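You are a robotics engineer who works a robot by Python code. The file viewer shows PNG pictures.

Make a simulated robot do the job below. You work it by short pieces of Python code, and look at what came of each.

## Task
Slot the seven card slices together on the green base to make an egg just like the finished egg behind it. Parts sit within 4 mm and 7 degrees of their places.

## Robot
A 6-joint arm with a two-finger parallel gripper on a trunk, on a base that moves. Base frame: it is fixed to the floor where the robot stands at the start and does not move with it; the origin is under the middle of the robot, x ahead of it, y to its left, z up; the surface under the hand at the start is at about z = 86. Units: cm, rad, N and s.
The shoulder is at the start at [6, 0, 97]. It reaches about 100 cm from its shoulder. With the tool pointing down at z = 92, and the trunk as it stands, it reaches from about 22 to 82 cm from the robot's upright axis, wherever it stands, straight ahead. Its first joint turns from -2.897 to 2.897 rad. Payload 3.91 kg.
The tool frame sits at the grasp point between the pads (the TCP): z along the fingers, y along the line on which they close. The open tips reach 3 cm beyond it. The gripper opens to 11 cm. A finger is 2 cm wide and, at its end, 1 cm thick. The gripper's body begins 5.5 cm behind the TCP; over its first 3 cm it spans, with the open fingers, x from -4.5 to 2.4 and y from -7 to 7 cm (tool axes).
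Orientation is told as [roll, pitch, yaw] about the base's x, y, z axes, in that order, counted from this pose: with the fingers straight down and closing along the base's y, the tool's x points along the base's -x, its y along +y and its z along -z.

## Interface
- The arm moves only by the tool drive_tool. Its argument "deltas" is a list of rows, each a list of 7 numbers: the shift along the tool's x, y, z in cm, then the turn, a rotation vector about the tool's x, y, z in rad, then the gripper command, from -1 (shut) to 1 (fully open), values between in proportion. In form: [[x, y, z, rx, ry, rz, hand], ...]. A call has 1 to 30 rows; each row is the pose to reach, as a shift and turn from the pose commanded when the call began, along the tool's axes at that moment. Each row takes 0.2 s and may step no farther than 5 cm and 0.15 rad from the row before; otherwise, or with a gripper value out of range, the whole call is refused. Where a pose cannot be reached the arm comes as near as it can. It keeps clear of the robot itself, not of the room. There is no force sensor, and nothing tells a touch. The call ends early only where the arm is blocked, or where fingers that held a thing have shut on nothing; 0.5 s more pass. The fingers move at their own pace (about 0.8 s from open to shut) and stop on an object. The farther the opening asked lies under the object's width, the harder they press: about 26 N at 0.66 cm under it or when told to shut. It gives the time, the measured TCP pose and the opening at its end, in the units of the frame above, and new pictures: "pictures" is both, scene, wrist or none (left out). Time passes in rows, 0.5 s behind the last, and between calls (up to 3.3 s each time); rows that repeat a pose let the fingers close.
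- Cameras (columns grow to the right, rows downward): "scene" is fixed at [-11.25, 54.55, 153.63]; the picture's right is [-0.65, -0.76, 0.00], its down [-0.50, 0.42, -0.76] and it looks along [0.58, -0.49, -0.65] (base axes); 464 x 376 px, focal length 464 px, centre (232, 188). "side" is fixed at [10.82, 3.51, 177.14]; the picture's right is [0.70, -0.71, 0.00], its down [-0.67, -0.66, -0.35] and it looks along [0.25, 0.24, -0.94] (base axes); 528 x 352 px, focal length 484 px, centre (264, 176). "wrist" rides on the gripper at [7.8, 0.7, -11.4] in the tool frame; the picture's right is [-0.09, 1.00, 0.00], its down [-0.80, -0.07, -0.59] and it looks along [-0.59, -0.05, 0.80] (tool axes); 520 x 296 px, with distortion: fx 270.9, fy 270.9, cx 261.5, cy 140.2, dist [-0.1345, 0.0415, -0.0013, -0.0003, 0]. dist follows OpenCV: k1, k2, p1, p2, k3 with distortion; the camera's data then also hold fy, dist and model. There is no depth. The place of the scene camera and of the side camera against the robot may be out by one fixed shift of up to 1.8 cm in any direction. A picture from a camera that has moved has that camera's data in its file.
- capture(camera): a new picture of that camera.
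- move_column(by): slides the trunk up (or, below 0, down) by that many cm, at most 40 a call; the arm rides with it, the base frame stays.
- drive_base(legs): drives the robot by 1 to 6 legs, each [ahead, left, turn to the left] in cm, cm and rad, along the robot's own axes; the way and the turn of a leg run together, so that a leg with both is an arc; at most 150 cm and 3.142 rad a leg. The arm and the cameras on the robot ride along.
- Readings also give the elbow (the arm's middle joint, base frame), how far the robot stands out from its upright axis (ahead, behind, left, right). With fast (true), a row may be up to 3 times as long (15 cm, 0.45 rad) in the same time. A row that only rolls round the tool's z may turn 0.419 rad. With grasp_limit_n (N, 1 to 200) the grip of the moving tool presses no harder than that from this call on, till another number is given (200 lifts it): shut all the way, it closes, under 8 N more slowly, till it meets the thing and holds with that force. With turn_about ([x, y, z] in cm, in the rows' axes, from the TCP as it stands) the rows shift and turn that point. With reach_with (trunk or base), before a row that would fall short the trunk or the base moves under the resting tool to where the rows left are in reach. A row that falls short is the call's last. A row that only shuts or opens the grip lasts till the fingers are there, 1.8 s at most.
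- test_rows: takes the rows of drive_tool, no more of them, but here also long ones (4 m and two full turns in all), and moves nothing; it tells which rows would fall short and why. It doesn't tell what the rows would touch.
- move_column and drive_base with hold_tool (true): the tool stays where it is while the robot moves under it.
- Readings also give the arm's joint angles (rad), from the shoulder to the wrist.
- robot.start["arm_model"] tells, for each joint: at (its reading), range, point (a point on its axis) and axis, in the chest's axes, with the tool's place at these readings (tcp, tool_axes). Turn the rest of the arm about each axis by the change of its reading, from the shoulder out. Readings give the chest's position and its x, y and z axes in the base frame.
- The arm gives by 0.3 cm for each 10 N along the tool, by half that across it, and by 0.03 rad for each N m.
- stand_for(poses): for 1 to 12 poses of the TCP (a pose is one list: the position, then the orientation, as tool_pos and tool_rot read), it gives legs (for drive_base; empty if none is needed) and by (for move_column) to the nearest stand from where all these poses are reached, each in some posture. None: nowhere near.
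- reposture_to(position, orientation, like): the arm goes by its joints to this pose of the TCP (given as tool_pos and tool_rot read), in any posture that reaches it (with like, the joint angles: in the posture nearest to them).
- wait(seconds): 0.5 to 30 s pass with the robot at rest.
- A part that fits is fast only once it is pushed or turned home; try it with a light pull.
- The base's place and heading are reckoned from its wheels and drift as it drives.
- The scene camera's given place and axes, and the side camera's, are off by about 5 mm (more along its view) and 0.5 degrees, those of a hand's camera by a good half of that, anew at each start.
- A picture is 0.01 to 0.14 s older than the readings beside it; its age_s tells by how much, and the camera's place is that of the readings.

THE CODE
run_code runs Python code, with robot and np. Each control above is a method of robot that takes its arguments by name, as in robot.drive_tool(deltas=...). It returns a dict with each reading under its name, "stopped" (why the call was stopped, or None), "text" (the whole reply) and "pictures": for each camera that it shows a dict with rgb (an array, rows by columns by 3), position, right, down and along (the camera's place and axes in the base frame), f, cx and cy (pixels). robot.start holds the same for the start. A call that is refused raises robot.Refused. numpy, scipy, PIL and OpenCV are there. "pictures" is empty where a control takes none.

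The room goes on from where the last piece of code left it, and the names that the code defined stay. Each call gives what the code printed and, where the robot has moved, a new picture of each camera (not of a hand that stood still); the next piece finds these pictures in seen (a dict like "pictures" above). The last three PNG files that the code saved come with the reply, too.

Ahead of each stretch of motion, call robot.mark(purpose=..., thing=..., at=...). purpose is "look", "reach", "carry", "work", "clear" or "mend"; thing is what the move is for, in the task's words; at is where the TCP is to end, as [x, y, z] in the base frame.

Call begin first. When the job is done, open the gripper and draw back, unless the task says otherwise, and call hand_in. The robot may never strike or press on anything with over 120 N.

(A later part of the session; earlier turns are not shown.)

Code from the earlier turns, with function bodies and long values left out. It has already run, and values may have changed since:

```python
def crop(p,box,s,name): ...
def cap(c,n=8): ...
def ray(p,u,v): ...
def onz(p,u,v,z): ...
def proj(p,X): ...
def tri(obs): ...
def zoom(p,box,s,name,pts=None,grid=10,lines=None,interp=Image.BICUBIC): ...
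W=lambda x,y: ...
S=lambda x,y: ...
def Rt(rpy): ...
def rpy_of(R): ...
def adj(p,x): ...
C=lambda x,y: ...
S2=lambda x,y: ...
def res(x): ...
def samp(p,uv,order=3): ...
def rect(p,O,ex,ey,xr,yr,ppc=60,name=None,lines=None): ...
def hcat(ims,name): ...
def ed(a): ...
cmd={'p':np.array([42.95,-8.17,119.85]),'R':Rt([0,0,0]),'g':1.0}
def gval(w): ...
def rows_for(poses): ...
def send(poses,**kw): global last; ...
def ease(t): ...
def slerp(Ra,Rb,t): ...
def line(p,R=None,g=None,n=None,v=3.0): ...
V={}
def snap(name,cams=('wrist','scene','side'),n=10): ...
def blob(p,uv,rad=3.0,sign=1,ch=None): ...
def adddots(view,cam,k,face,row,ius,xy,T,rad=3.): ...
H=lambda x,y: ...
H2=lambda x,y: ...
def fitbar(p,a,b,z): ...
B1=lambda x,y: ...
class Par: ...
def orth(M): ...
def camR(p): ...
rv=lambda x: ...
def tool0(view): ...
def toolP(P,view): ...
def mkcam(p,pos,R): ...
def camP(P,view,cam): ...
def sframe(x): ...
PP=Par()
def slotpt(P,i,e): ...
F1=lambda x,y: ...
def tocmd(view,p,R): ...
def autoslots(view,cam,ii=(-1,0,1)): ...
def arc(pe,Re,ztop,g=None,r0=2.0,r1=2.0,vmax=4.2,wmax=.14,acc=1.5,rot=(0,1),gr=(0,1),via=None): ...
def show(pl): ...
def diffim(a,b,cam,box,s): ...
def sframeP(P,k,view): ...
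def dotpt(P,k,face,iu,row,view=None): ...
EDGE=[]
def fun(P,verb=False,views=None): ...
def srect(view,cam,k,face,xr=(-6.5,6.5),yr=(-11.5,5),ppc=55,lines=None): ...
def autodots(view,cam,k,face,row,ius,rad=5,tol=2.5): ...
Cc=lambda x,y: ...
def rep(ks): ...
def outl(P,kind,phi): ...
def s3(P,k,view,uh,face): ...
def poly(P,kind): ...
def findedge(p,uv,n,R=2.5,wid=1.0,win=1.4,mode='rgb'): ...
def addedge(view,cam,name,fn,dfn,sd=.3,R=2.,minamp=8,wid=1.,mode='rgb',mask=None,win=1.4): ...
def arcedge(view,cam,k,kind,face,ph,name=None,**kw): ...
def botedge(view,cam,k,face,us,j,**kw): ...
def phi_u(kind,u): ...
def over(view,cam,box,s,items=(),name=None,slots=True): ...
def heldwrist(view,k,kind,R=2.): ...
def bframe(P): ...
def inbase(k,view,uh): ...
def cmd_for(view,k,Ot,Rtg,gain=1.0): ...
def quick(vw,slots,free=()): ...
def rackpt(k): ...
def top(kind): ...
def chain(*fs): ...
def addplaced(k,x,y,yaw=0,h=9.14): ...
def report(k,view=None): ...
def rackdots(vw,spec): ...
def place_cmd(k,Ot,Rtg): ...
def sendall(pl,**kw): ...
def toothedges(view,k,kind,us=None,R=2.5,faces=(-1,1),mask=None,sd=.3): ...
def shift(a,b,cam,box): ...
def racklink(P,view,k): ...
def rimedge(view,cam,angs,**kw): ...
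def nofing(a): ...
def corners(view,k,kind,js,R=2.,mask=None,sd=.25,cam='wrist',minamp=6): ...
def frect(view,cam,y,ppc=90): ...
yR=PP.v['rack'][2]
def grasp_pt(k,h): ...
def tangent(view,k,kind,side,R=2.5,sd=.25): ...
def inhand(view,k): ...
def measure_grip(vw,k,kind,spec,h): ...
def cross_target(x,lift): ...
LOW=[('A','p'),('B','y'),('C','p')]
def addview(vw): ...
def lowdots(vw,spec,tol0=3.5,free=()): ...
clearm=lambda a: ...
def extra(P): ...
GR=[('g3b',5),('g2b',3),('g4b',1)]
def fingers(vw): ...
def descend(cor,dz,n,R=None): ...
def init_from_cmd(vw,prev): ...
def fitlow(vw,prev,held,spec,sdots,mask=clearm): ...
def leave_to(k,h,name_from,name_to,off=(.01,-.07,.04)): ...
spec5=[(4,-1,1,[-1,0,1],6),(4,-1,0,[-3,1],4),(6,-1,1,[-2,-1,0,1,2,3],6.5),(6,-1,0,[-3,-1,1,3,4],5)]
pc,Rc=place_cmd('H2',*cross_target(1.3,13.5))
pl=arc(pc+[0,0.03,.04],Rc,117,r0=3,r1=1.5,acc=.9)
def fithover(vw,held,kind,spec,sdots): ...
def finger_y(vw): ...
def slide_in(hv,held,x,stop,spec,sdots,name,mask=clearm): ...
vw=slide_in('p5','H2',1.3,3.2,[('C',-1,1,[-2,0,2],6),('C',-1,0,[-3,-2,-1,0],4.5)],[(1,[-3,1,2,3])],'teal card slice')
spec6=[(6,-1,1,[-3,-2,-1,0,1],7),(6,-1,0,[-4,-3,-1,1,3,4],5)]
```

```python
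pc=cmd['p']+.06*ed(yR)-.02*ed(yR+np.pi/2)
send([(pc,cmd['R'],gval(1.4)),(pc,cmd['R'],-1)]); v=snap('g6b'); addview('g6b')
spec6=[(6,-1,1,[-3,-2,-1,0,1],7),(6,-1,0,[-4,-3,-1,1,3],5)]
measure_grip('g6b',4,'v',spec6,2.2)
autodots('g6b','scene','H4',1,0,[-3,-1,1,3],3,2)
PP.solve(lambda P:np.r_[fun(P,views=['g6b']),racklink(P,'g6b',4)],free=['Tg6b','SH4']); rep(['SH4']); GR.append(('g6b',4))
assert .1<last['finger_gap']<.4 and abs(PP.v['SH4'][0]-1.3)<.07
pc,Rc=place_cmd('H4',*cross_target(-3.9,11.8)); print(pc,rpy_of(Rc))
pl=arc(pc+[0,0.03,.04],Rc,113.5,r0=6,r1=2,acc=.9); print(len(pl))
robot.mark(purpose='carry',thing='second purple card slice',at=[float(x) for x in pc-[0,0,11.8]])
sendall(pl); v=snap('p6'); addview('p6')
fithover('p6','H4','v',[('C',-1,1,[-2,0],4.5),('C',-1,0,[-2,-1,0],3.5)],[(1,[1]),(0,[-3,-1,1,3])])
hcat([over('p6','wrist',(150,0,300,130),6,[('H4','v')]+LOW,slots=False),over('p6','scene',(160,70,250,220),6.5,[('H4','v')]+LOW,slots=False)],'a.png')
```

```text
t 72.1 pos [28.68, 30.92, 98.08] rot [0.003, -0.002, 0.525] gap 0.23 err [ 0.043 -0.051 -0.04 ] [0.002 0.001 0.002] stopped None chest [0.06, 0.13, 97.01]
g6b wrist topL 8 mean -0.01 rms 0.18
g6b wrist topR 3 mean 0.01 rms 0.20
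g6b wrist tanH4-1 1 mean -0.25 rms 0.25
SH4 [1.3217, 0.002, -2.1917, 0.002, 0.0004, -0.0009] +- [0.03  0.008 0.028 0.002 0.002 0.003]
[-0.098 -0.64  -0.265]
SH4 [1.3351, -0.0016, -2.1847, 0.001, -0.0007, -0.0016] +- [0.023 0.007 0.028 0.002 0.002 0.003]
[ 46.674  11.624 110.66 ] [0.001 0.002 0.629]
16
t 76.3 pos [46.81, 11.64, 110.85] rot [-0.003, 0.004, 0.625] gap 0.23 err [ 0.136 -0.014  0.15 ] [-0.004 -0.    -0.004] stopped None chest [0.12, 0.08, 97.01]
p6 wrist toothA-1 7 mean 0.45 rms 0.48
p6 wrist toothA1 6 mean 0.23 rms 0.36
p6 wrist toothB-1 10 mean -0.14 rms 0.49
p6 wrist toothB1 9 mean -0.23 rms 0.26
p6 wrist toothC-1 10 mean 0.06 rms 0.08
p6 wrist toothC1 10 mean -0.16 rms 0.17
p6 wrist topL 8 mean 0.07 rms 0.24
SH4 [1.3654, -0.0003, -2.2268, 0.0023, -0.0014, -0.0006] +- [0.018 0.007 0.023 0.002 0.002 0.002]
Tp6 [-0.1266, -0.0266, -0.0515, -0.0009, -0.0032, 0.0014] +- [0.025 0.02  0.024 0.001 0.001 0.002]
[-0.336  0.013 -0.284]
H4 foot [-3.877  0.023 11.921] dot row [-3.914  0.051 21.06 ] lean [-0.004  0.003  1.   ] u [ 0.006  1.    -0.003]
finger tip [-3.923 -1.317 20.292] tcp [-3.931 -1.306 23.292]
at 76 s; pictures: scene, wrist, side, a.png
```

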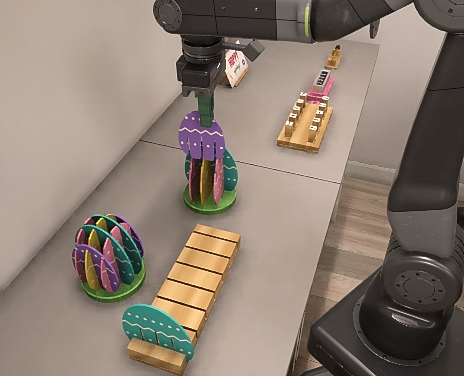

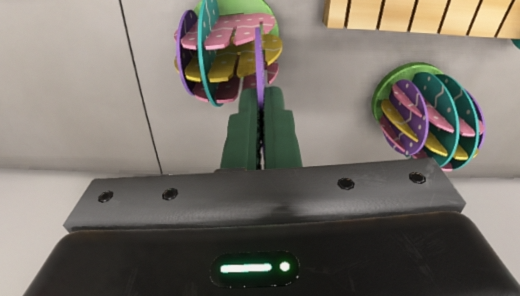

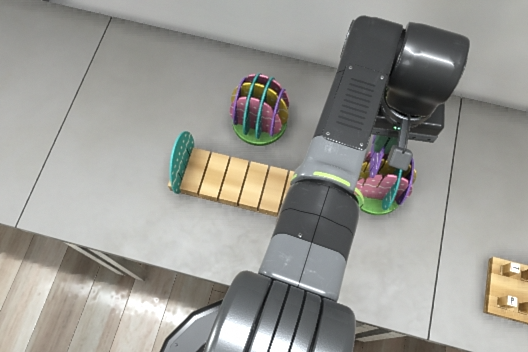

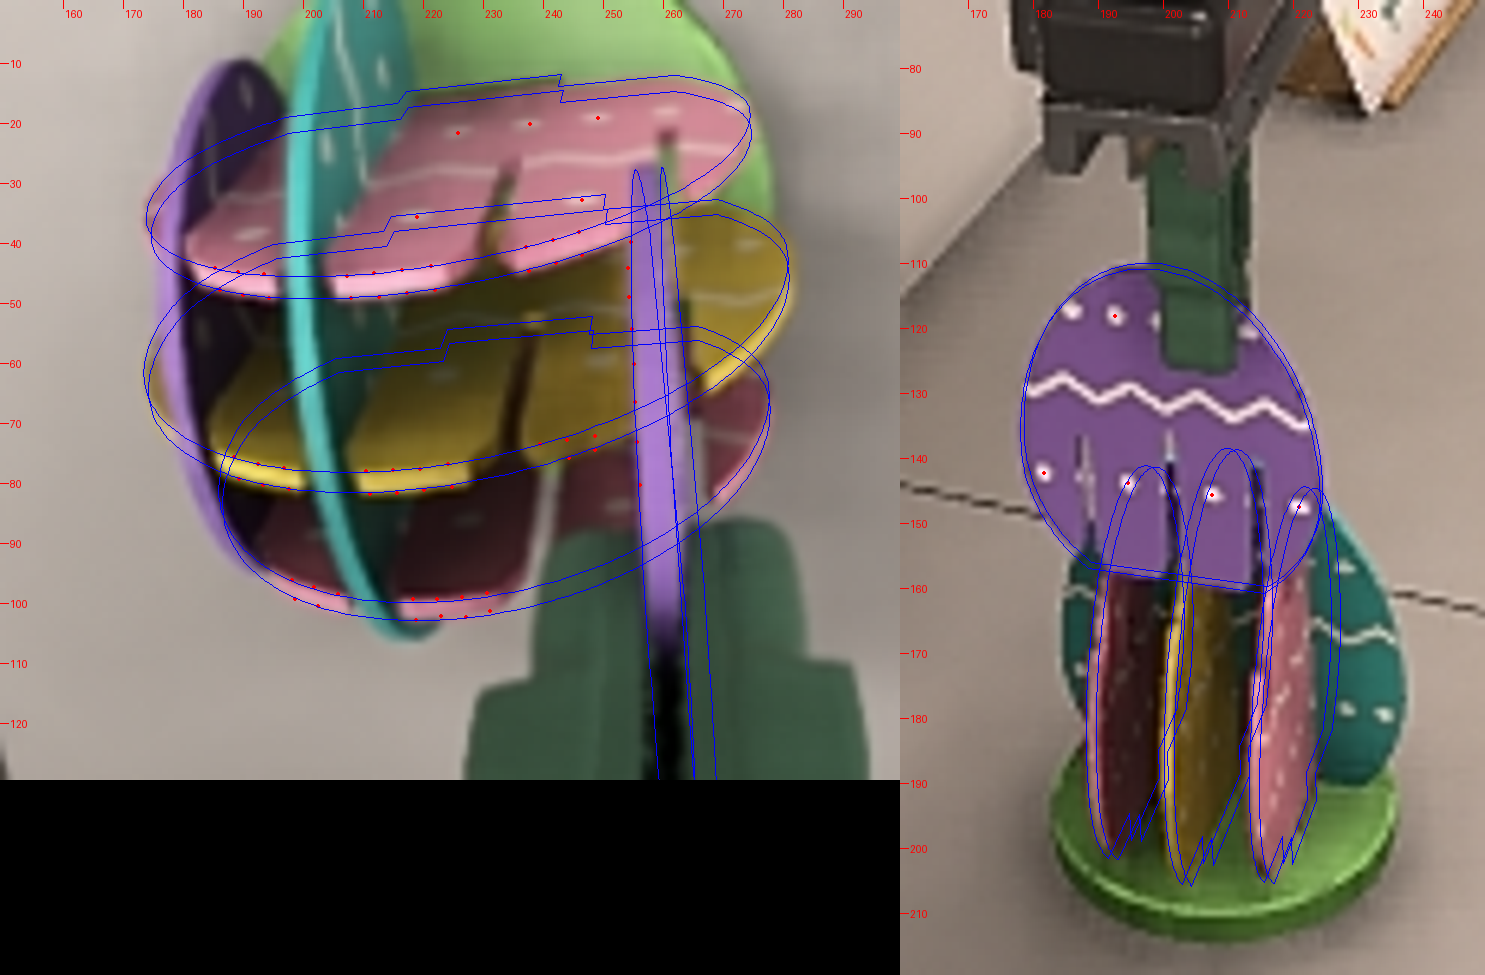

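```python
tangent('p6','H4','v',-1,sd=.3)
keepP={k:(PP.m[k].copy(),PP.s[k].copy()) for k in('SA','SB','SC')}
for k in keepP: PP.m[k]=PP.v[k].copy(); PP.s[k]=np.array([.02,.02,.005,.003,.003,.001])
PP.solve(lambda P:np.r_[fun(P,views=['p6','g6b']),racklink(P,'g6b',4)],free=['Tp6','Tg6b','SH4','SA','SB','SC']); rep(['SH4'])
for k in 'ABC': report(k)
report('H4','p6'); fingers('p6')
mask6=lambda a:clearm(a)&(a[:,0]>195)
vw=slide_in('p6','H4',-3.9,4.2,[('C',-1,1,[-2,0],6),('C',-1,0,[-2,-1,0],4.5)],[(1,[1])],'second purple card slice',mask6)
hcat([over(vw,'wrist',(110,0,320,175),5,[('H4','v')]+LOW,slots=False),over(vw,'scene',(170,100,250,220),7.5,[('H4','v')],slots=False)],'a.png')
```

```text
SH4 [1.3288, -0.0002, -2.1944, 0.0015, -0.0015, -0.001] +- [0.019 0.007 0.025 0.002 0.002 0.002]
A foot [-0.046  2.651  0.077] dot row [-0.031  2.628  9.217] lean [ 0.002 -0.003  1.   ] u [ 1.    -0.007 -0.002]
B foot [0.019 0.003 0.104] dot row [0.02  0.027 9.244] lean [0.    0.003 1.   ] u [ 1.    -0.007 -0.   ]
C foot [-0.036 -2.574  0.084] dot row [-0.043 -2.553  9.224] lean [-0.001  0.002  1.   ] u [ 1.    -0.002  0.001]
H4 foot [-3.864  0.026 11.9  ] dot row [-3.893  0.071 21.04 ] lean [-0.003  0.005  1.   ] u [ 0.007  1.    -0.005]
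finger tip [-3.903 -1.262 20.242] tcp [-3.908 -1.245 23.242]
cor [-0.041 -0.027 -0.   ]
t 78.9 pos [46.77, 11.61, 103.13] rot [-0.003, 0.004, 0.625] gap 0.23 err [ 0.142 -0.061  0.05 ] [-0.004 -0.    -0.004] stopped None chest [0.07, 0.02, 97.0]
p6b wrist C dots [[0.32, -0.08], [-0.06, 0.05], [0.05, 0.02], [-0.1, 0.13], [-0.02, 0.05]]
p6b wrist toothA-1 1 mean -0.85 rms 0.85
p6b wrist toothB-1 3 mean 0.85 rms 0.85
p6b wrist toothB1 3 mean 0.54 rms 0.54
p6b wrist toothC-1 5 mean -0.23 rms 0.33
p6b wrist toothC1 6 mean -0.37 rms 0.37
[-0.128  0.01   0.174 -0.002 -0.002  0.003]
H4 foot [-3.937 -0.063  4.468] dot row [-3.988 -0.028 13.607] lean [-0.006  0.004  1.   ] u [ 0.007  1.    -0.004]
finger tip [-3.996 -1.36  12.808] tcp [-4.009 -1.346 15.808]
cor [ 0.024  0.04  -0.   ]
NOT going on
at 79 s; pictures: scene, wrist, side, a.png
```

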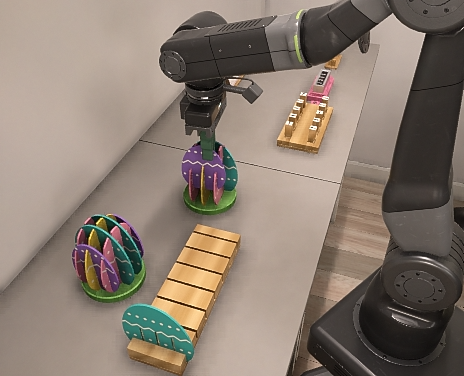

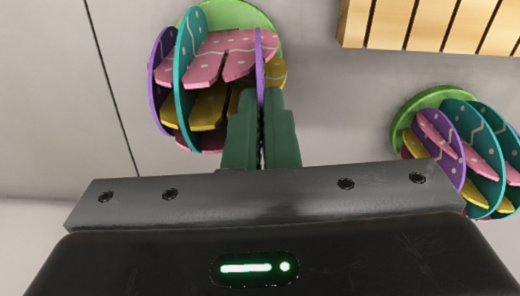

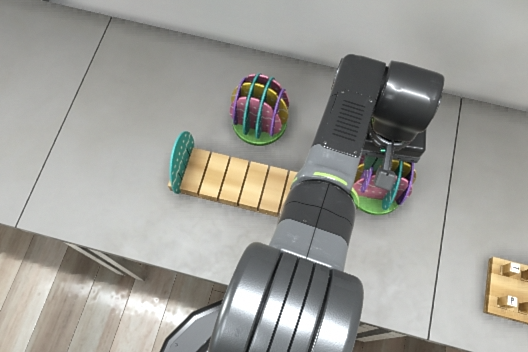

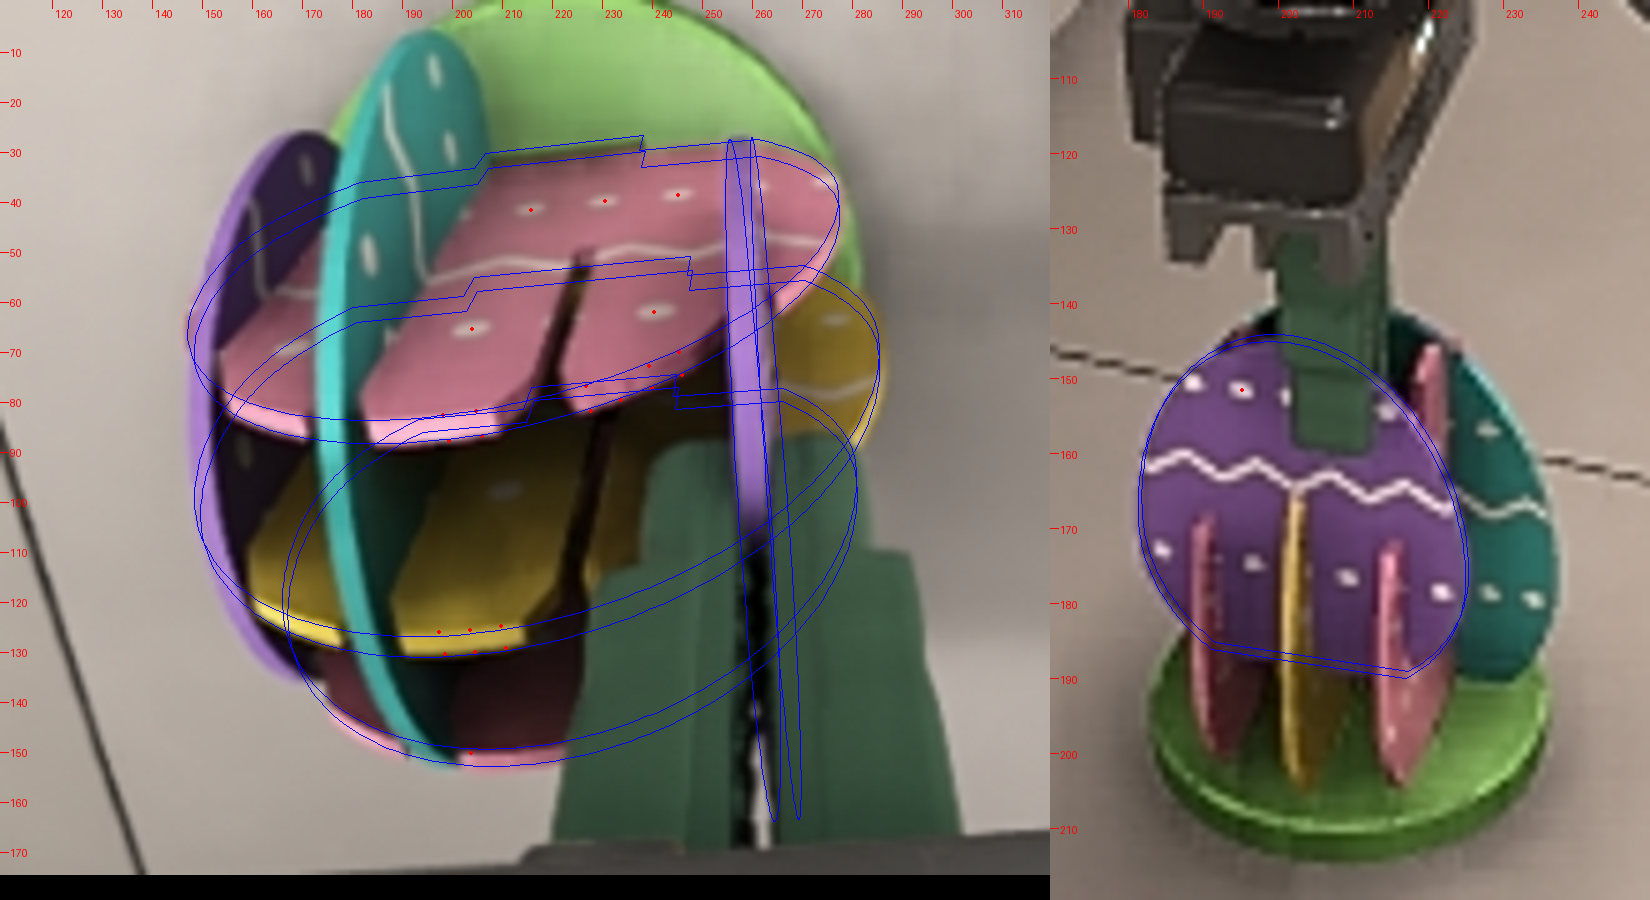

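```python
autodots('p6b','scene','H4',1,0,[-3,-1,1,3],3,2); autodots('p6b','wrist','B',-1,1,[0],5,2); autodots('p6b','wrist','B',-1,0,[-4],4,2)
for k in keepP: PP.m[k]=PP.v[k].copy()
PP.solve(lambda P:fun(P,views=['p6b']),free=['Tp6b','SA','SB','SC']); fun(PP.v,True,['p6b']); rep(['Tp6b'])
for k in 'ABC': report(k)
report('H4','p6b'); fingers('p6b'); print(V['p6b']['pc']-cmd['p'],V['p6b']['p']-cmd['p'],V['p6']['pc']-V['p6']['cp'])
hcat([zoom(V[q]['wrist'],(235,10,285,130),8,None) for q in('g6b','p6','p6b')],'b.png')
```

```text
p6b wrist C dots [[0.5, -0.03], [-0.1, 0.14], [0.15, -0.06], [-0.07, 0.06], [-0.05, -0.0]]
p6b wrist B dots [[-0.03, -0.39], [-0.15, 0.16]]
p6b wrist toothA-1 1 mean -0.34 rms 0.34
p6b wrist toothB-1 3 mean 0.34 rms 0.34
p6b wrist toothB1 3 mean 0.09 rms 0.10
p6b wrist toothC-1 5 mean -0.01 rms 0.25
p6b wrist toothC1 6 mean -0.12 rms 0.14
Tp6b [-0.0343, 0.003, 0.0677, -0.0015, -0.0009, -0.0003] +- [0.023 0.016 0.021 0.001 0.002 0.002]
A foot [-0.043  2.656  0.078] dot row [-0.029  2.642  9.218] lean [ 0.002 -0.002  1.   ] u [ 1.    -0.007 -0.002]
B foot [-0.012 -0.013  0.102] dot row [-0.009 -0.014  9.242] lean [ 0. -0.  1.] u [ 1.    -0.004 -0.   ]
C foot [-0.011 -2.567  0.084] dot row [-0.018 -2.534  9.224] lean [-0.001  0.004  1.   ] u [ 1.    -0.005  0.001]
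H4 foot [-3.883 -0.003  4.361] dot row [-3.924  0.042 13.5  ] lean [-0.005  0.005  1.   ] u [ 0.011  1.    -0.005]
finger tip [-3.938 -1.292 12.702] tcp [-3.947 -1.274 15.702]
[ 0.007  0.013 -0.053] [ 0.142 -0.061  0.05 ] [ 0.073 -0.004  0.025]
at 79 s; pictures: b.png
```

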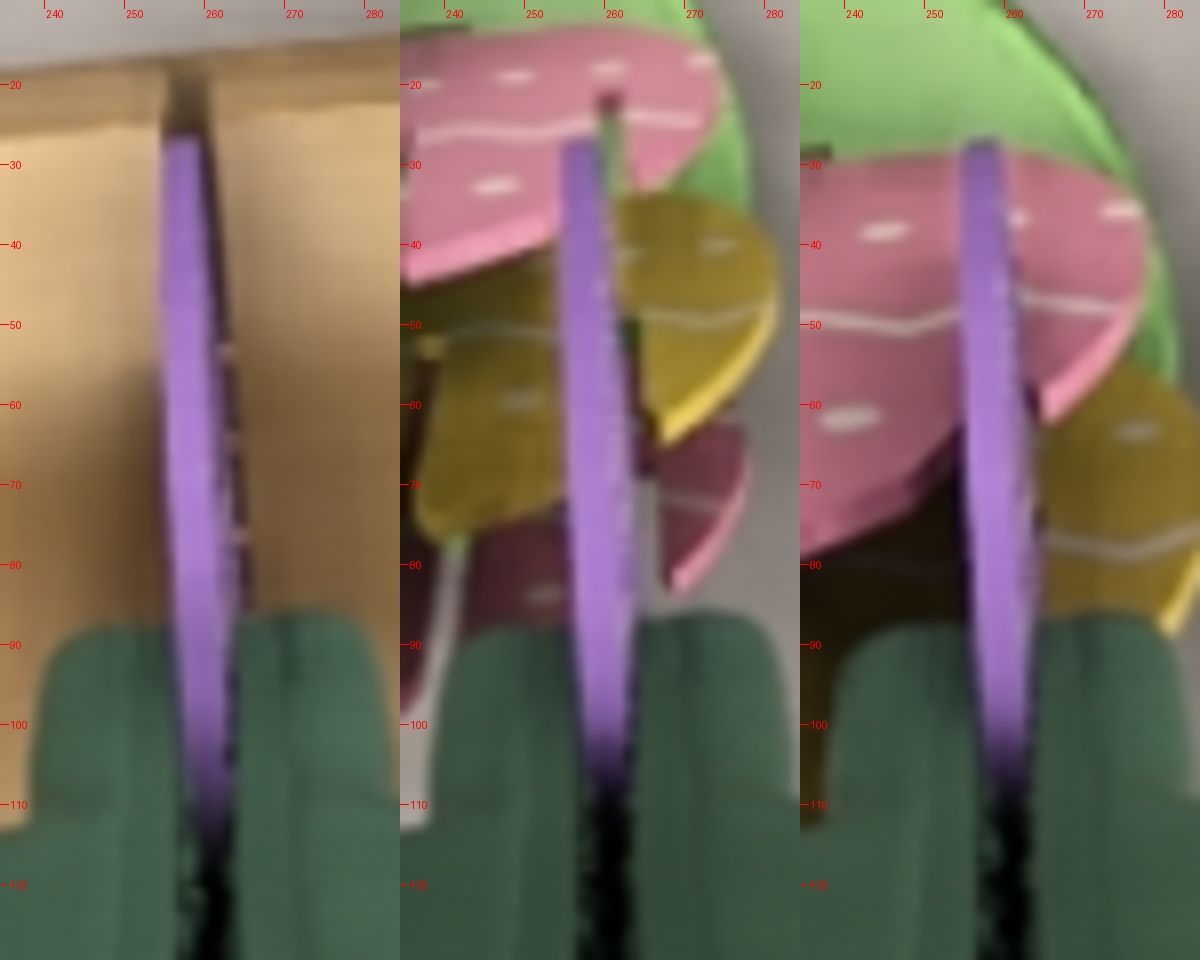

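```python
Ob,Rb=bframe(PP.v)
send(descend(Rb@[.01,.0,0],13.5-9.22+.15,8)); v=snap('p6c'); addview('p6c')
fitlow('p6c','p6b','H4',[('C',-1,1,[-2,0],7),('C',-1,0,[-2,-1,0],5)],[(1,[1]),(0,[-3,-1])],mask6)
hcat([over('p6c','wrist',(110,0,320,175),5,[('H4','v')]+LOW,slots=False),over('p6c','scene',(170,100,250,220),7.5,[('H4','v')],slots=False)],'a.png')
```

```text
t 80.6 pos [46.64, 11.52, 98.99] rot [-0.002, 0.0, 0.625] gap 0.23 err [ 0.006 -0.143  0.34 ] [-0.001 -0.003 -0.004] stopped None chest [0.03, 0.02, 97.01]
p6c scene H4 dots [[-0.18, -0.36], [-0.12, -0.31], [-0.19, -0.31]]
p6c wrist C dots [[0.17, 0.32], [-0.21, -0.11], [0.26, 0.18], [-0.15, 0.02], [-0.22, -0.23]]
p6c wrist toothC-1 2 mean 0.10 rms 0.10
p6c wrist toothC1 1 mean 0.16 rms 0.16
[ 0.055  0.046 -0.016 -0.003  0.002 -0.001]
H4 foot [-3.91  -0.046  0.124] dot row [-3.937 -0.001  9.264] lean [-0.003  0.005  1.   ] u [ 0.009  1.    -0.005]
finger tip [-3.95  -1.334  8.466] tcp [-3.955 -1.317 11.466]
at 81 s; pictures: scene, wrist, side, a.png
```

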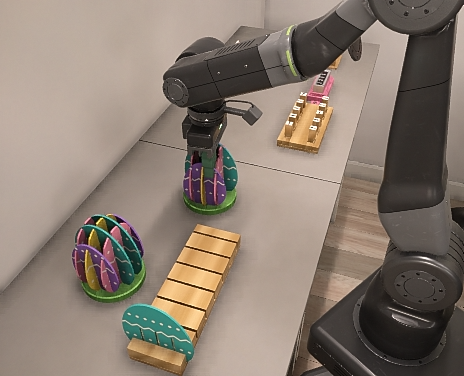

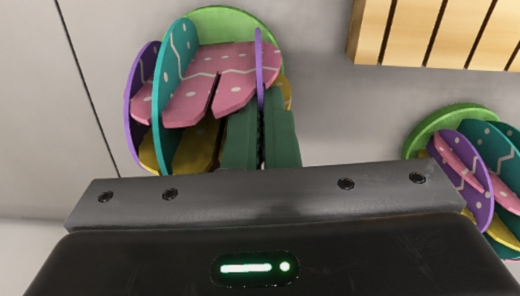

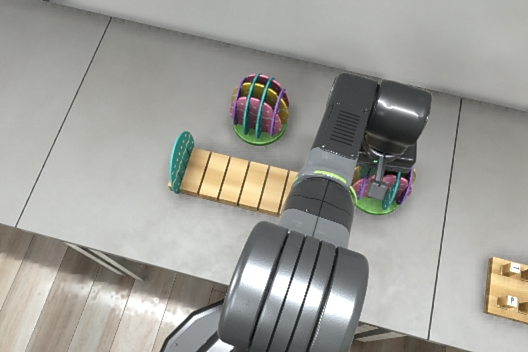

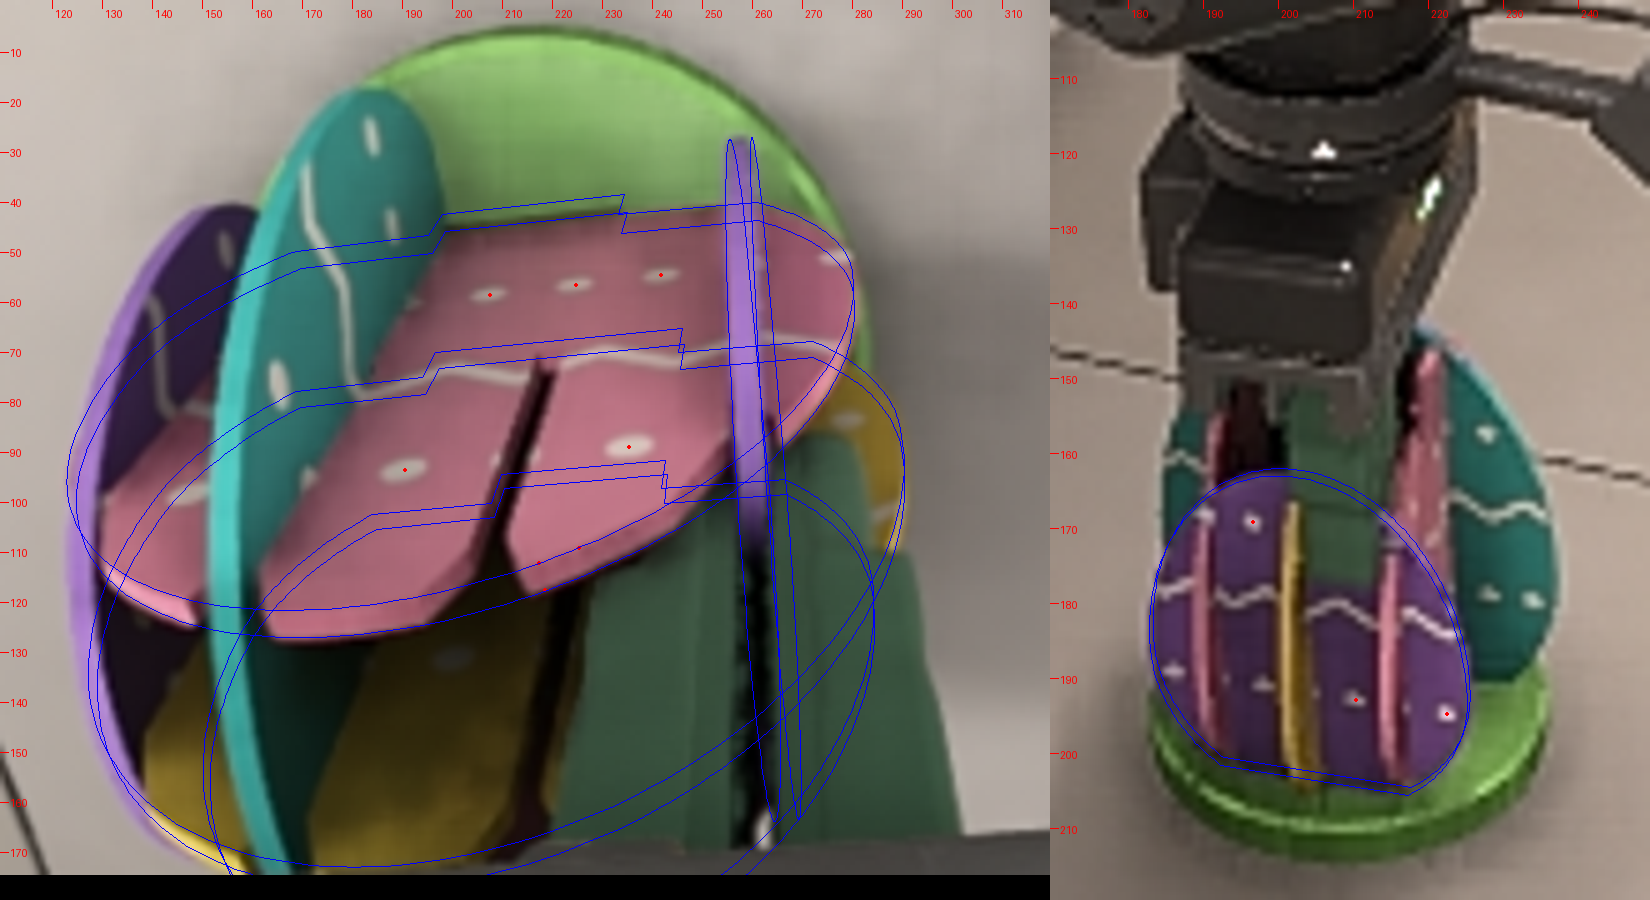

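```python
leave_to(6,4.15,'second purple card slice','second teal card slice',off=(.06,-.05,.04))
v=snap('g7'); addview('g7')
PP.add('rk',[-4.4,88.95,4.6,88.95,0.],[.5,.3,.5,.3,.01])
def rackedge(view,R=2.5):
    ts=np.array([k*4+o for k in range(6) for o in(1,2,3)],float)
    for j,nm in((0,'rackN'),(2,'rackF')):
        def f(P,t,j=j):
            rk=P['rack']; a=rk[2]+P['rk'][4]; return np.array([rk[0],rk[1],P['rk'][j+1]])+P['rk'][j]*ed(a)+t[:,None]*ed(a+np.pi/2)
        addedge(view,'wrist',nm,lambda P,i,f=f:f(P,ts[i]),lambda P,i,f=f:f(P,ts[i]+.01),R=R,sd=.2,wid=2,mask=lambda a:(a[:,0]<(195 if j else 248))&((a[:,0]<150)|(a[:,1]<100)|True),minamp=4)
for it in range(3):
    for vw in('g4b','g5b','g6b','g6'): rackedge(vw,R=4 if it==0 else 1.5)
    PP.solve(lambda P:np.r_[fun(P,views=['g4b','g5b','g6b','g6']),(P['rk'][1]-P['rk'][3])/.01],free=['rk'],loss='cauchy')
fun(PP.v,True,['g5b','g6b']); rep(['rk'])
for it in range(2):
    rackedge('g7'); arcedge('g7','wrist',6,'t',1,np.linspace(-1.3,.5,14),name='own'); PP.solve(lambda P:fun(P,views=['g7']),free=['Tg7'],loss='cauchy')
fun(PP.v,True,['g7']); rep(['Tg7']); inhand('g7',6)
over('g7','wrist',(0,0,330,180),5,[(6,'t')],'a.png',slots=False)
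addplaced('F',-3.92,0.0,np.pi/2,9.22)
hcat([zoom(V['g7']['side'],(340,135,425,220),9,None),over('g7','side',(340,135,425,220),9,LOW+[('D','v'),('E','t'),('F','v')],slots=False)],'b.png')
```

```text
[ 24.542  37.977 100.02 ]
t 81.4 pos [46.72, 11.58, 98.77] rot [0.0, 0.002, 0.625] gap 1.09 err [ 0.086 -0.083 -0.   ] [-0.001 -0.    -0.004] stopped None chest [0.08, 0.03, 96.99]
109.5 18
[46.634 11.663 99.43 ] 0.629 1.1
[ 46.634  11.663 100.967] 0.629 1.1
[ 46.634  11.663 103.399] 0.629 1.1
[ 46.634  11.663 106.727] 0.629 1.1
[ 45.107  13.483 109.225] 0.622 1.1
t 86.0 pos [24.7, 37.95, 100.09] rot [-0.002, 0.0, 0.522] gap 2.24 err [0.098 0.023 0.03 ] [-0.004  0.    -0.001] stopped None chest [-0.05, 0.14, 96.96]
g5b wrist topL 10 mean 0.05 rms 0.26
g5b wrist topR 4 mean -0.22 rms 0.37
g6b wrist topL 8 mean -0.06 rms 0.17
g6b wrist topR 3 mean -0.02 rms 0.21
g6b wrist tanH4-1 1 mean -0.34 rms 0.34
g5b wrist rackN 6 mean -0.06 rms 0.11
g6b wrist rackN 12 mean -0.00 rms 0.06
g6b wrist rackF 7 mean -0.00 rms 0.06
rk [-4.4739, 89.001, 4.5329, 89.0009, 0.0008] +- [0.039 0.175 0.116 0.175 0.001]
g7 wrist rackN 18 mean -0.00 rms 0.10
g7 wrist rackF 12 mean 0.00 rms 0.10
g7 wrist own 14 mean 0.00 rms 0.19
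Tg7 [0.0035, 0.0179, 0.0299, -0.0009, -0.0003, 0.0015] +- [0.016 0.012 0.036 0.002 0.002 0.001]
in hand [[  1.241   0.28   -4.177]
 [  1.274   0.047 -12.173]]
at 86 s; pictures: scene, wrist, side, a.png, b.png
```

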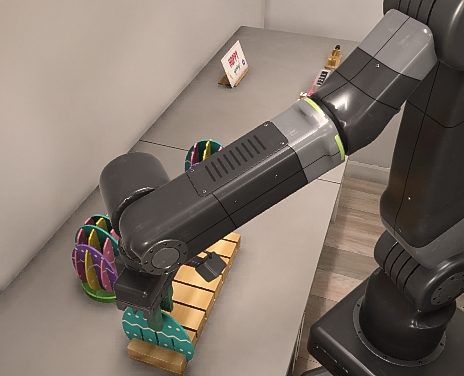

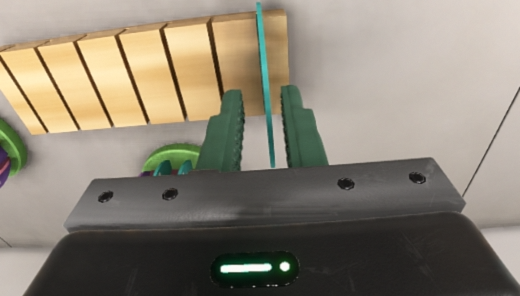

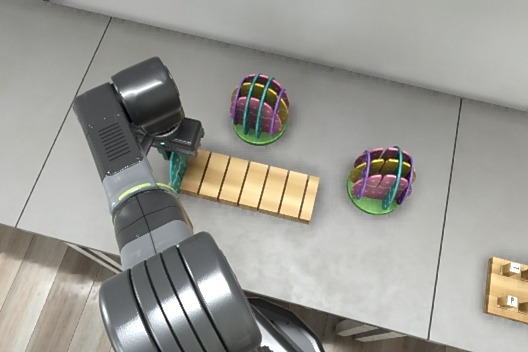

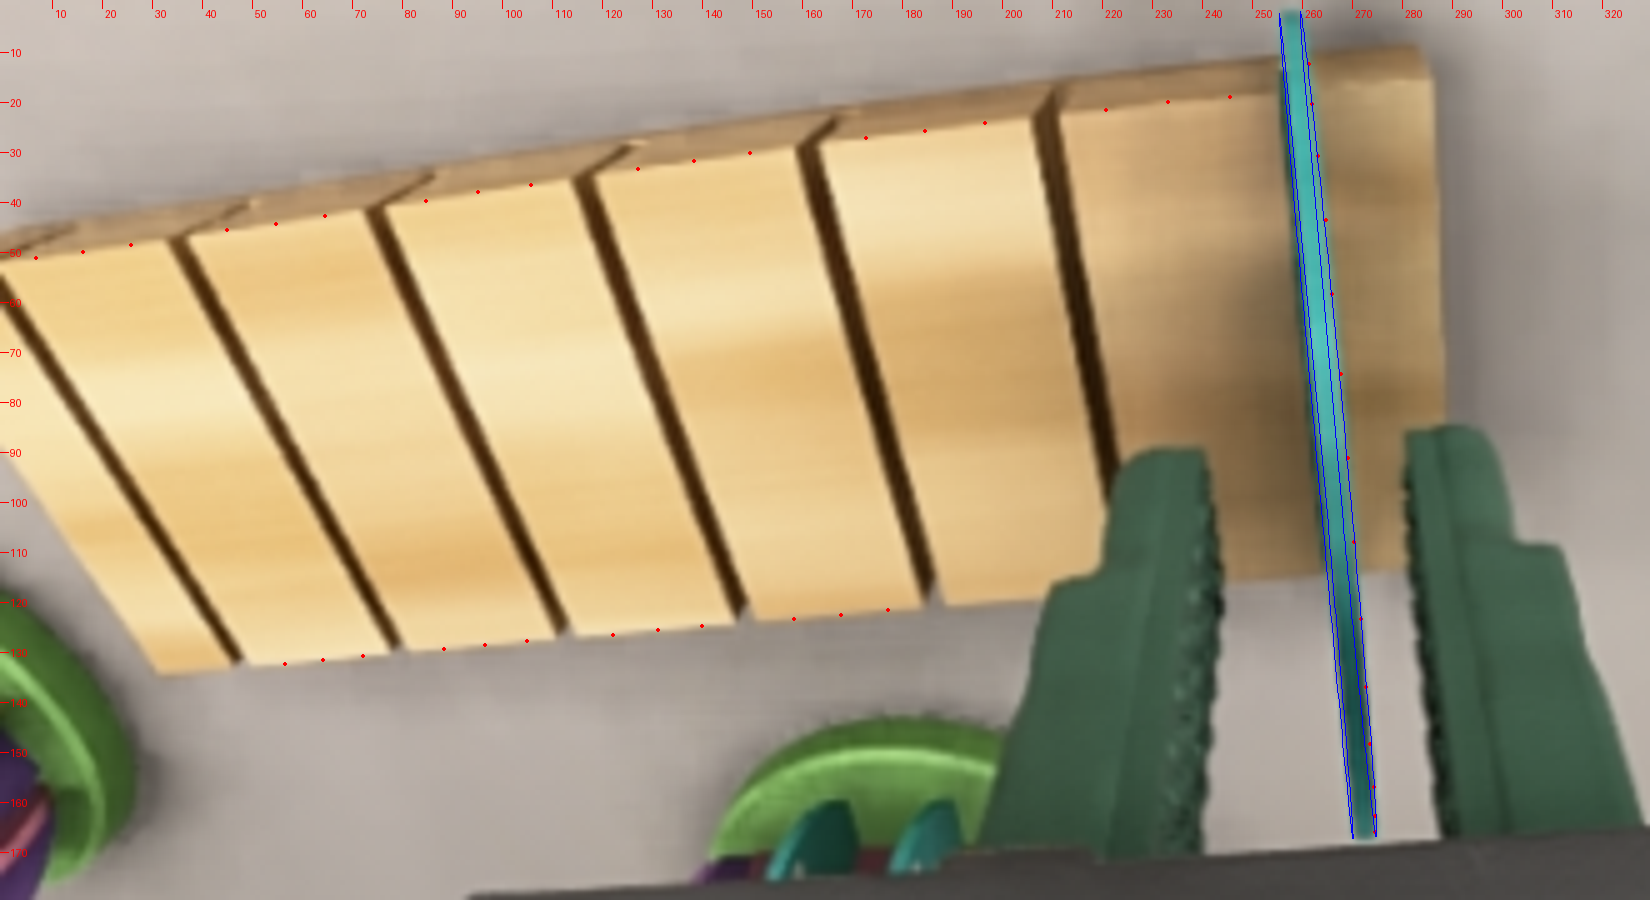

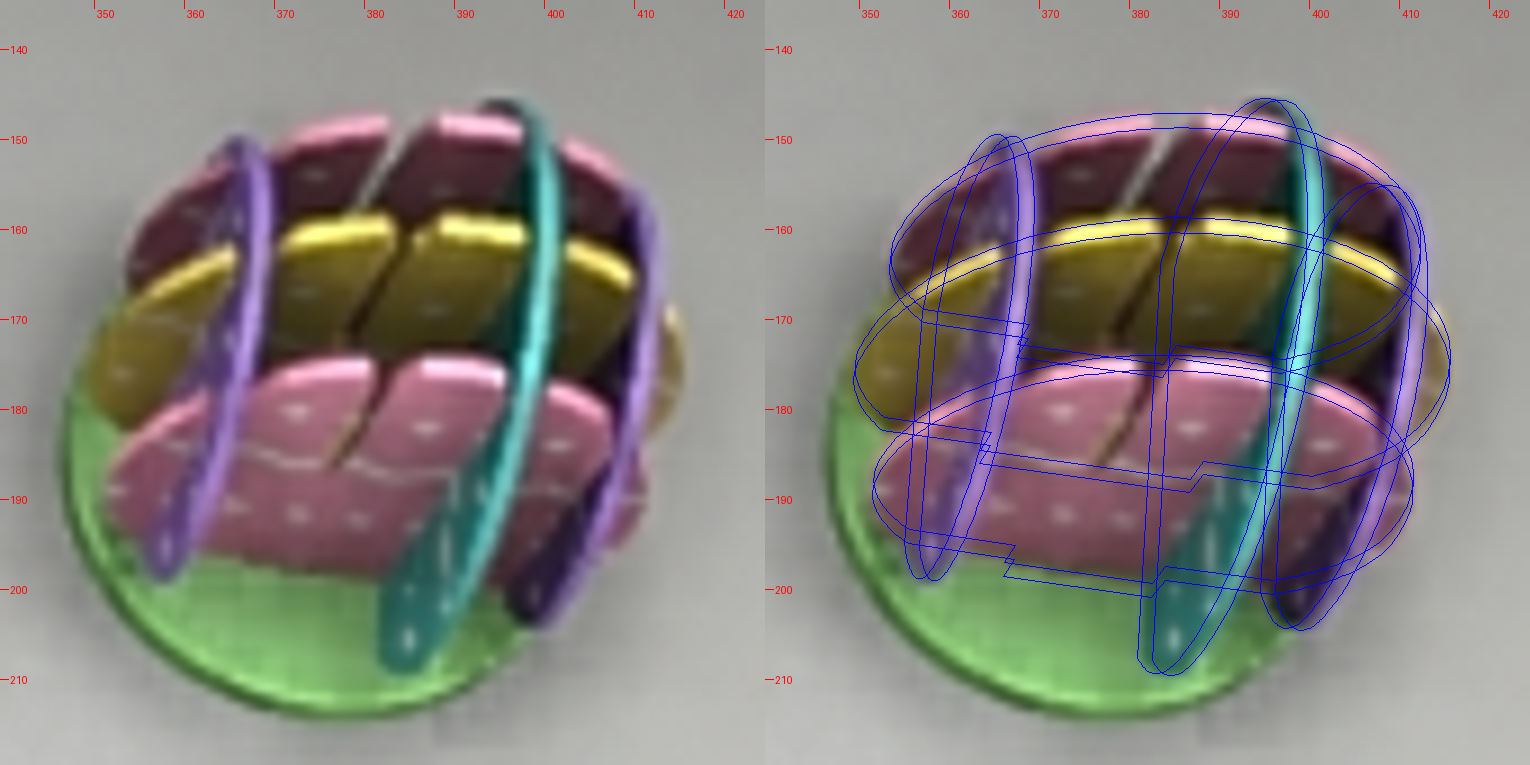

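```python
pc=cmd['p']-.045*ed(yR)+.03*ed(yR+np.pi/2)
send([(pc,cmd['R'],gval(1.4)),(pc,cmd['R'],-1)]); v=snap('g7b'); addview('g7b'); init_from_cmd('g7b','g7')
PP.add('SH6',[1.3,0,-4.18,0.002,-0.001,0],[.5,.01,1,.003,.002,.1])
f=lambda P:np.r_[fun(P,views=['g7b']),racklink(P,'g7b',6)]
rackedge('g7b'); PP.solve(f,free=['Tg7b','SH6']); rackedge('g7b',1.5); heldwrist('g7b','H6','t')
autodots('g7b','scene','H6',1,1,[-3,2,3],3,2.5); autodots('g7b','scene','H6',1,0,[-4,-3,-1,1,3,4],3,2.5)
PP.solve(f,free=['Tg7b','SH6']); fun(PP.v,True,['g7b']); rep(['SH6','Tg7b']); GR.append(('g7b',6))
assert .1<last['finger_gap']<.4 and abs(PP.v['SH6'][0]-1.3)<.07
pc,Rc=place_cmd('H6',*cross_target(-1.3,13.6)); print(pc,rpy_of(Rc))
pl=arc(pc+[0,0.03,.04],Rc,117,r0=6,r1=1.5,acc=.9); print(len(pl))
robot.mark(purpose='carry',thing='second teal card slice',at=[float(x) for x in pc-[0,0,13.6]])
sendall(pl); v=snap('p7'); addview('p7')
fithover('p7','H6','t',[('C',-1,1,[-2,0],4.5),('C',-1,0,[-2,0],3.5)],[(1,[-3,1,2,3]),(0,[-4,-3,-1,1,3,4])])
hcat([over('p7','wrist',(175,0,325,130),6,[('H6','t')]+LOW,slots=False),over('p7','scene',(160,60,250,220),6.5,[('H6','t')]+LOW,slots=False)],'a.png')
```

```text
t 87.0 pos [24.55, 37.9, 99.97] rot [-0.003, 0.0, 0.522] gap 0.21 err [ 0.002 -0.031 -0.09 ] [-0.004 -0.    -0.001] stopped None chest [-0.06, 0.14, 96.96]
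g7b wrist rackN 18 mean -0.00 rms 0.10
g7b wrist rackF 12 mean -0.00 rms 0.10
g7b wrist topL 10 mean -0.03 rms 0.07
g7b wrist topR 4 mean 0.13 rms 0.22
SH6 [1.3141, 0.0013, -4.1284, 0.0022, -0.0002, -0.0005] +- [0.018 0.007 0.039 0.001 0.002 0.003]
Tg7b [0.032, -0.022, 0.0424, 0.0011, 0.0004, 0.0012] +- [0.017 0.02  0.035 0.002 0.002 0.001]
[ 48.221   9.535 114.402] [0.    0.    0.628]
19
t 91.9 pos [48.3, 9.43, 114.49] rot [0.0, 0.001, 0.629] gap 0.2 err [ 0.079 -0.135  0.048] [-0.     0.     0.001] stopped None chest [0.04, -0.04, 96.93]
skip p7 wrist C 0 1 [247.687  23.482] None
skip p7 wrist C 0 0 [249.62   12.429] None
skip p7 wrist C 0 1 [247.985  23.577] None
skip p7 wrist C 0 0 [249.793  12.344] None
p7 wrist C dots [[-0.19, 0.36], [-0.04, -0.11]]
p7 wrist toothA-1 8 mean 0.10 rms 0.27
p7 wrist toothA1 4 mean 0.29 rms 0.42
p7 wrist toothB-1 9 mean -0.15 rms 0.19
p7 wrist toothB1 9 mean -0.28 rms 0.30
p7 wrist toothC-1 9 mean 0.30 rms 0.31
p7 wrist toothC1 8 mean 0.04 rms 0.23
p7 wrist topL 10 mean 0.09 rms 0.29
SH6 [1.2976, -0.0015, -4.1034, 0.0021, -0.0012, 0.001] +- [0.015 0.007 0.031 0.001 0.001 0.002]
Tp7 [0.0037, -0.0179, -0.078, 0.0032, -0.0019, -0.0028] +- [0.029 0.026 0.031 0.001 0.001 0.002]
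[ 0.626 -0.208 -0.228]
H6 foot [-1.283 -0.031 13.688] dot row [-1.268 -0.034 22.828] lean [ 0.002 -0.     1.   ] u [0.005 1.    0.   ]
finger tip [-1.276 -1.333 23.929] tcp [-1.268 -1.337 26.929]
at 92 s; pictures: scene, wrist, side, a.png
```

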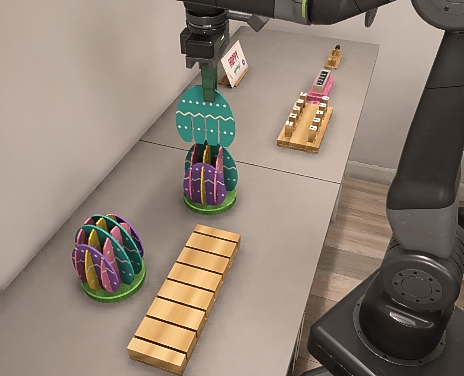

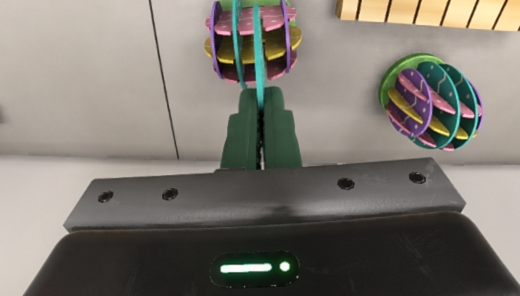

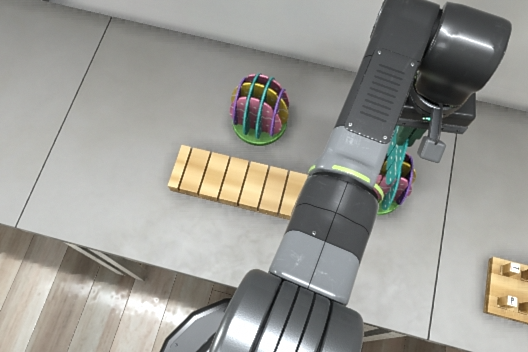

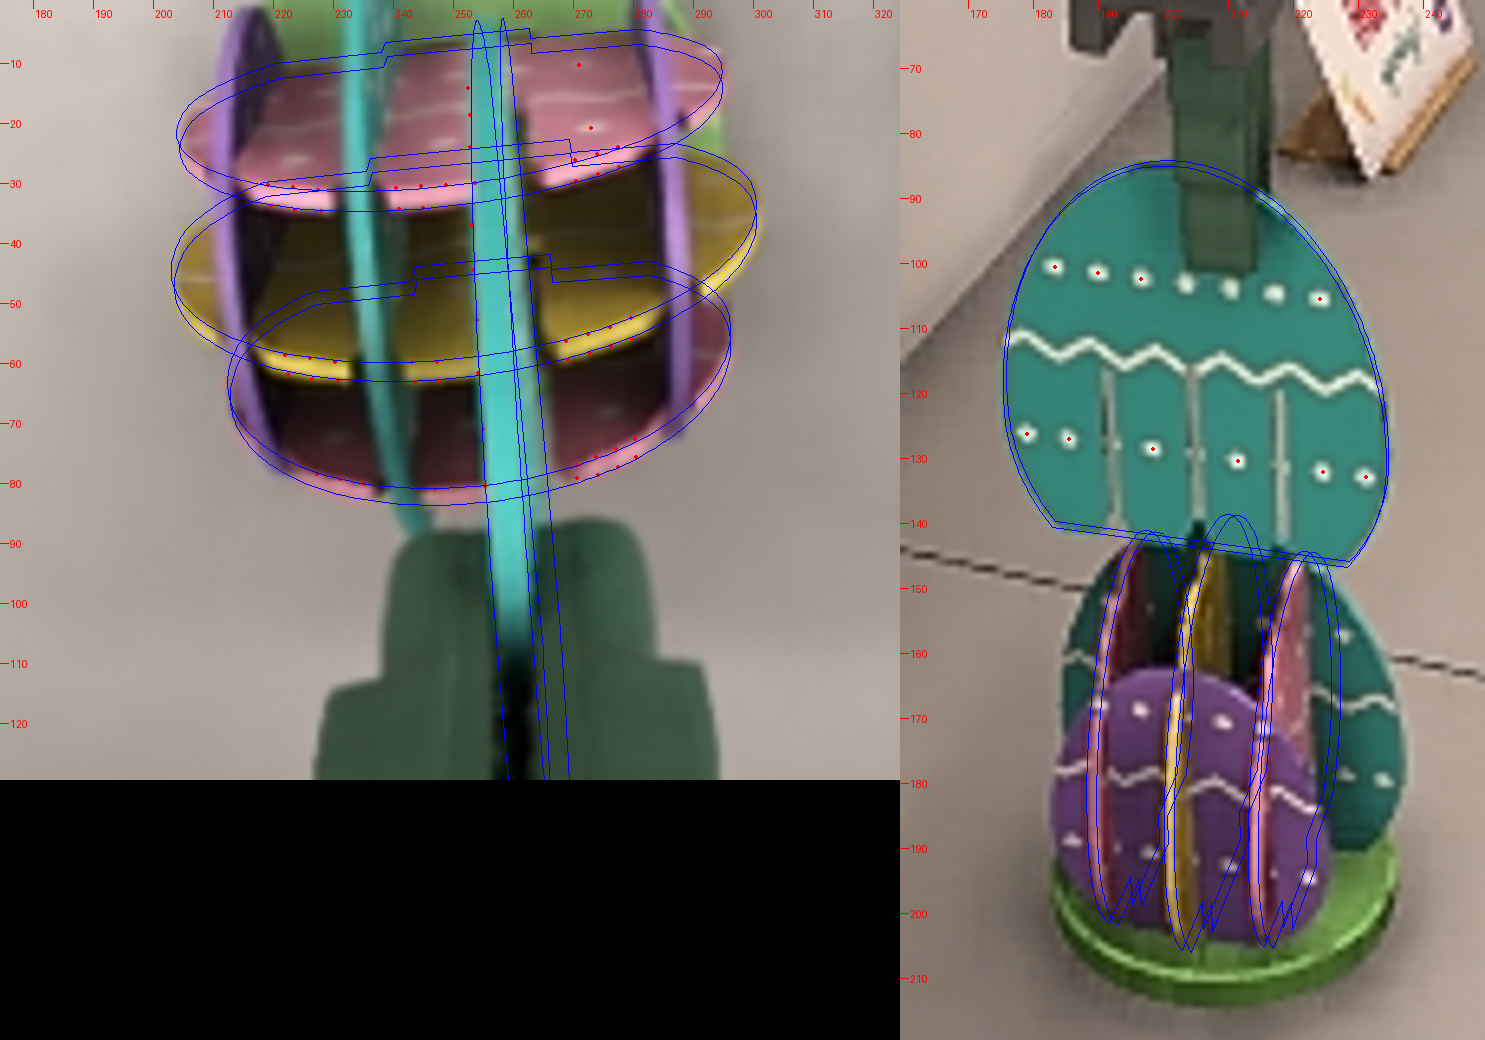

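```python
for k in keepP: PP.m[k]=PP.v[k].copy()
autodots('p7','wrist','C',-1,1,[2],4,1.5); autodots('p7','wrist','A',-1,1,[-2],4,1.5)
PP.solve(lambda P:fun(P,views=['p7']),free=['Tp7','SA','SB','SC'])
for k in 'ABC': report(k)
report('H6','p7')
vw=slide_in('p7','H6',-1.31,3.3,[('C',-1,1,[-2,0,2],5.5),('C',-1,0,[-2],4.5)],[(1,[-3,1,2,3]),(0,[-4,-3])],'second teal card slice')
hcat([over(vw,'wrist',(140,0,350,175),5,[('H6','t')]+LOW,slots=False),over(vw,'scene',(170,100,250,220),7.5,[('H6','t')],slots=False)],'a.png')
```

```text
skip p7 wrist C 2 1 [223.003  25.958] None
skip p7 wrist A -2 1 [276.209  68.14 ] None
A foot [-0.028  2.644  0.077] dot row [-0.014  2.623  9.217] lean [ 0.002 -0.002  1.   ] u [ 1.    -0.004 -0.002]
B foot [-0.009 -0.008  0.103] dot row [-0.006 -0.005  9.243] lean [0. 0. 1.] u [ 1.    -0.003 -0.   ]
C foot [-0.022 -2.571  0.084] dot row [-0.03  -2.559  9.224] lean [-0.001  0.001  1.   ] u [ 1.    -0.002  0.001]
H6 foot [-1.293 -0.046 13.699] dot row [-1.283 -0.038 22.839] lean [0.001 0.001 1.   ] u [ 0.004  1.    -0.001]
cor [-0.036  0.058 -0.   ]
t 95.0 pos [48.42, 9.59, 104.16] rot [0.0, 0.002, 0.629] gap 0.2 err [ 0.173 -0.038  0.037] [-0.001  0.001  0.001] stopped None chest [0.05, -0.03, 96.93]
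skip p7b wrist C -2 1 [277.965  52.755] [0.202 0.872]
p7b scene H6 dots [[0.69, 0.22], [0.8, 0.37], [0.6, 0.22], [0.75, 0.13], [0.55, 0.41], [0.43, 0.35]]
p7b wrist C dots [[-0.1, -0.08], [0.13, -0.02], [0.06, 0.52]]
p7b wrist toothA-1 1 mean -0.30 rms 0.30
p7b wrist toothA1 1 mean 2.35 rms 2.35
p7b wrist toothB-1 3 mean -0.19 rms 0.20
p7b wrist toothB1 3 mean -0.22 rms 0.25
p7b wrist toothC-1 8 mean -0.26 rms 0.34
p7b wrist toothC1 3 mean -0.24 rms 0.24
[-0.158 -0.169 -0.063  0.005 -0.004 -0.004]
H6 foot [-1.323  0.013  3.347] dot row [-1.298  0.001 12.487] lean [ 0.003 -0.001  1.   ] u [0.008 1.    0.001]
finger tip [-1.309 -1.299 13.587] tcp [-1.297 -1.305 16.587]
cor [-0.006  0.004 -0.   ]
t 96.7 pos [48.17, 9.63, 100.85] rot [0.0, -0.001, 0.631] gap 0.2 err [-0.076 -0.005  0.174] [ 0.001 -0.001  0.003] stopped None chest [0.02, -0.04, 96.94]
p7c wrist toothB-1 3 mean 0.14 rms 0.16
p7c wrist toothB1 3 mean -0.02 rms 0.09
p7c wrist toothC-1 6 mean 0.12 rms 0.17
p7c wrist toothC1 6 mean -0.13 rms 0.18
[-0.029 -0.132 -0.061  0.001  0.001  0.002]
H6 foot [-1.391 -0.039  0.11 ] dot row [-1.376 -0.013  9.25 ] lean [0.002 0.003 1.   ] u [ 0.002  1.    -0.003]
finger tip [-1.379 -1.308 10.356] tcp [-1.371 -1.302 13.356]
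at 97 s; pictures: scene, wrist, side, a.png
```

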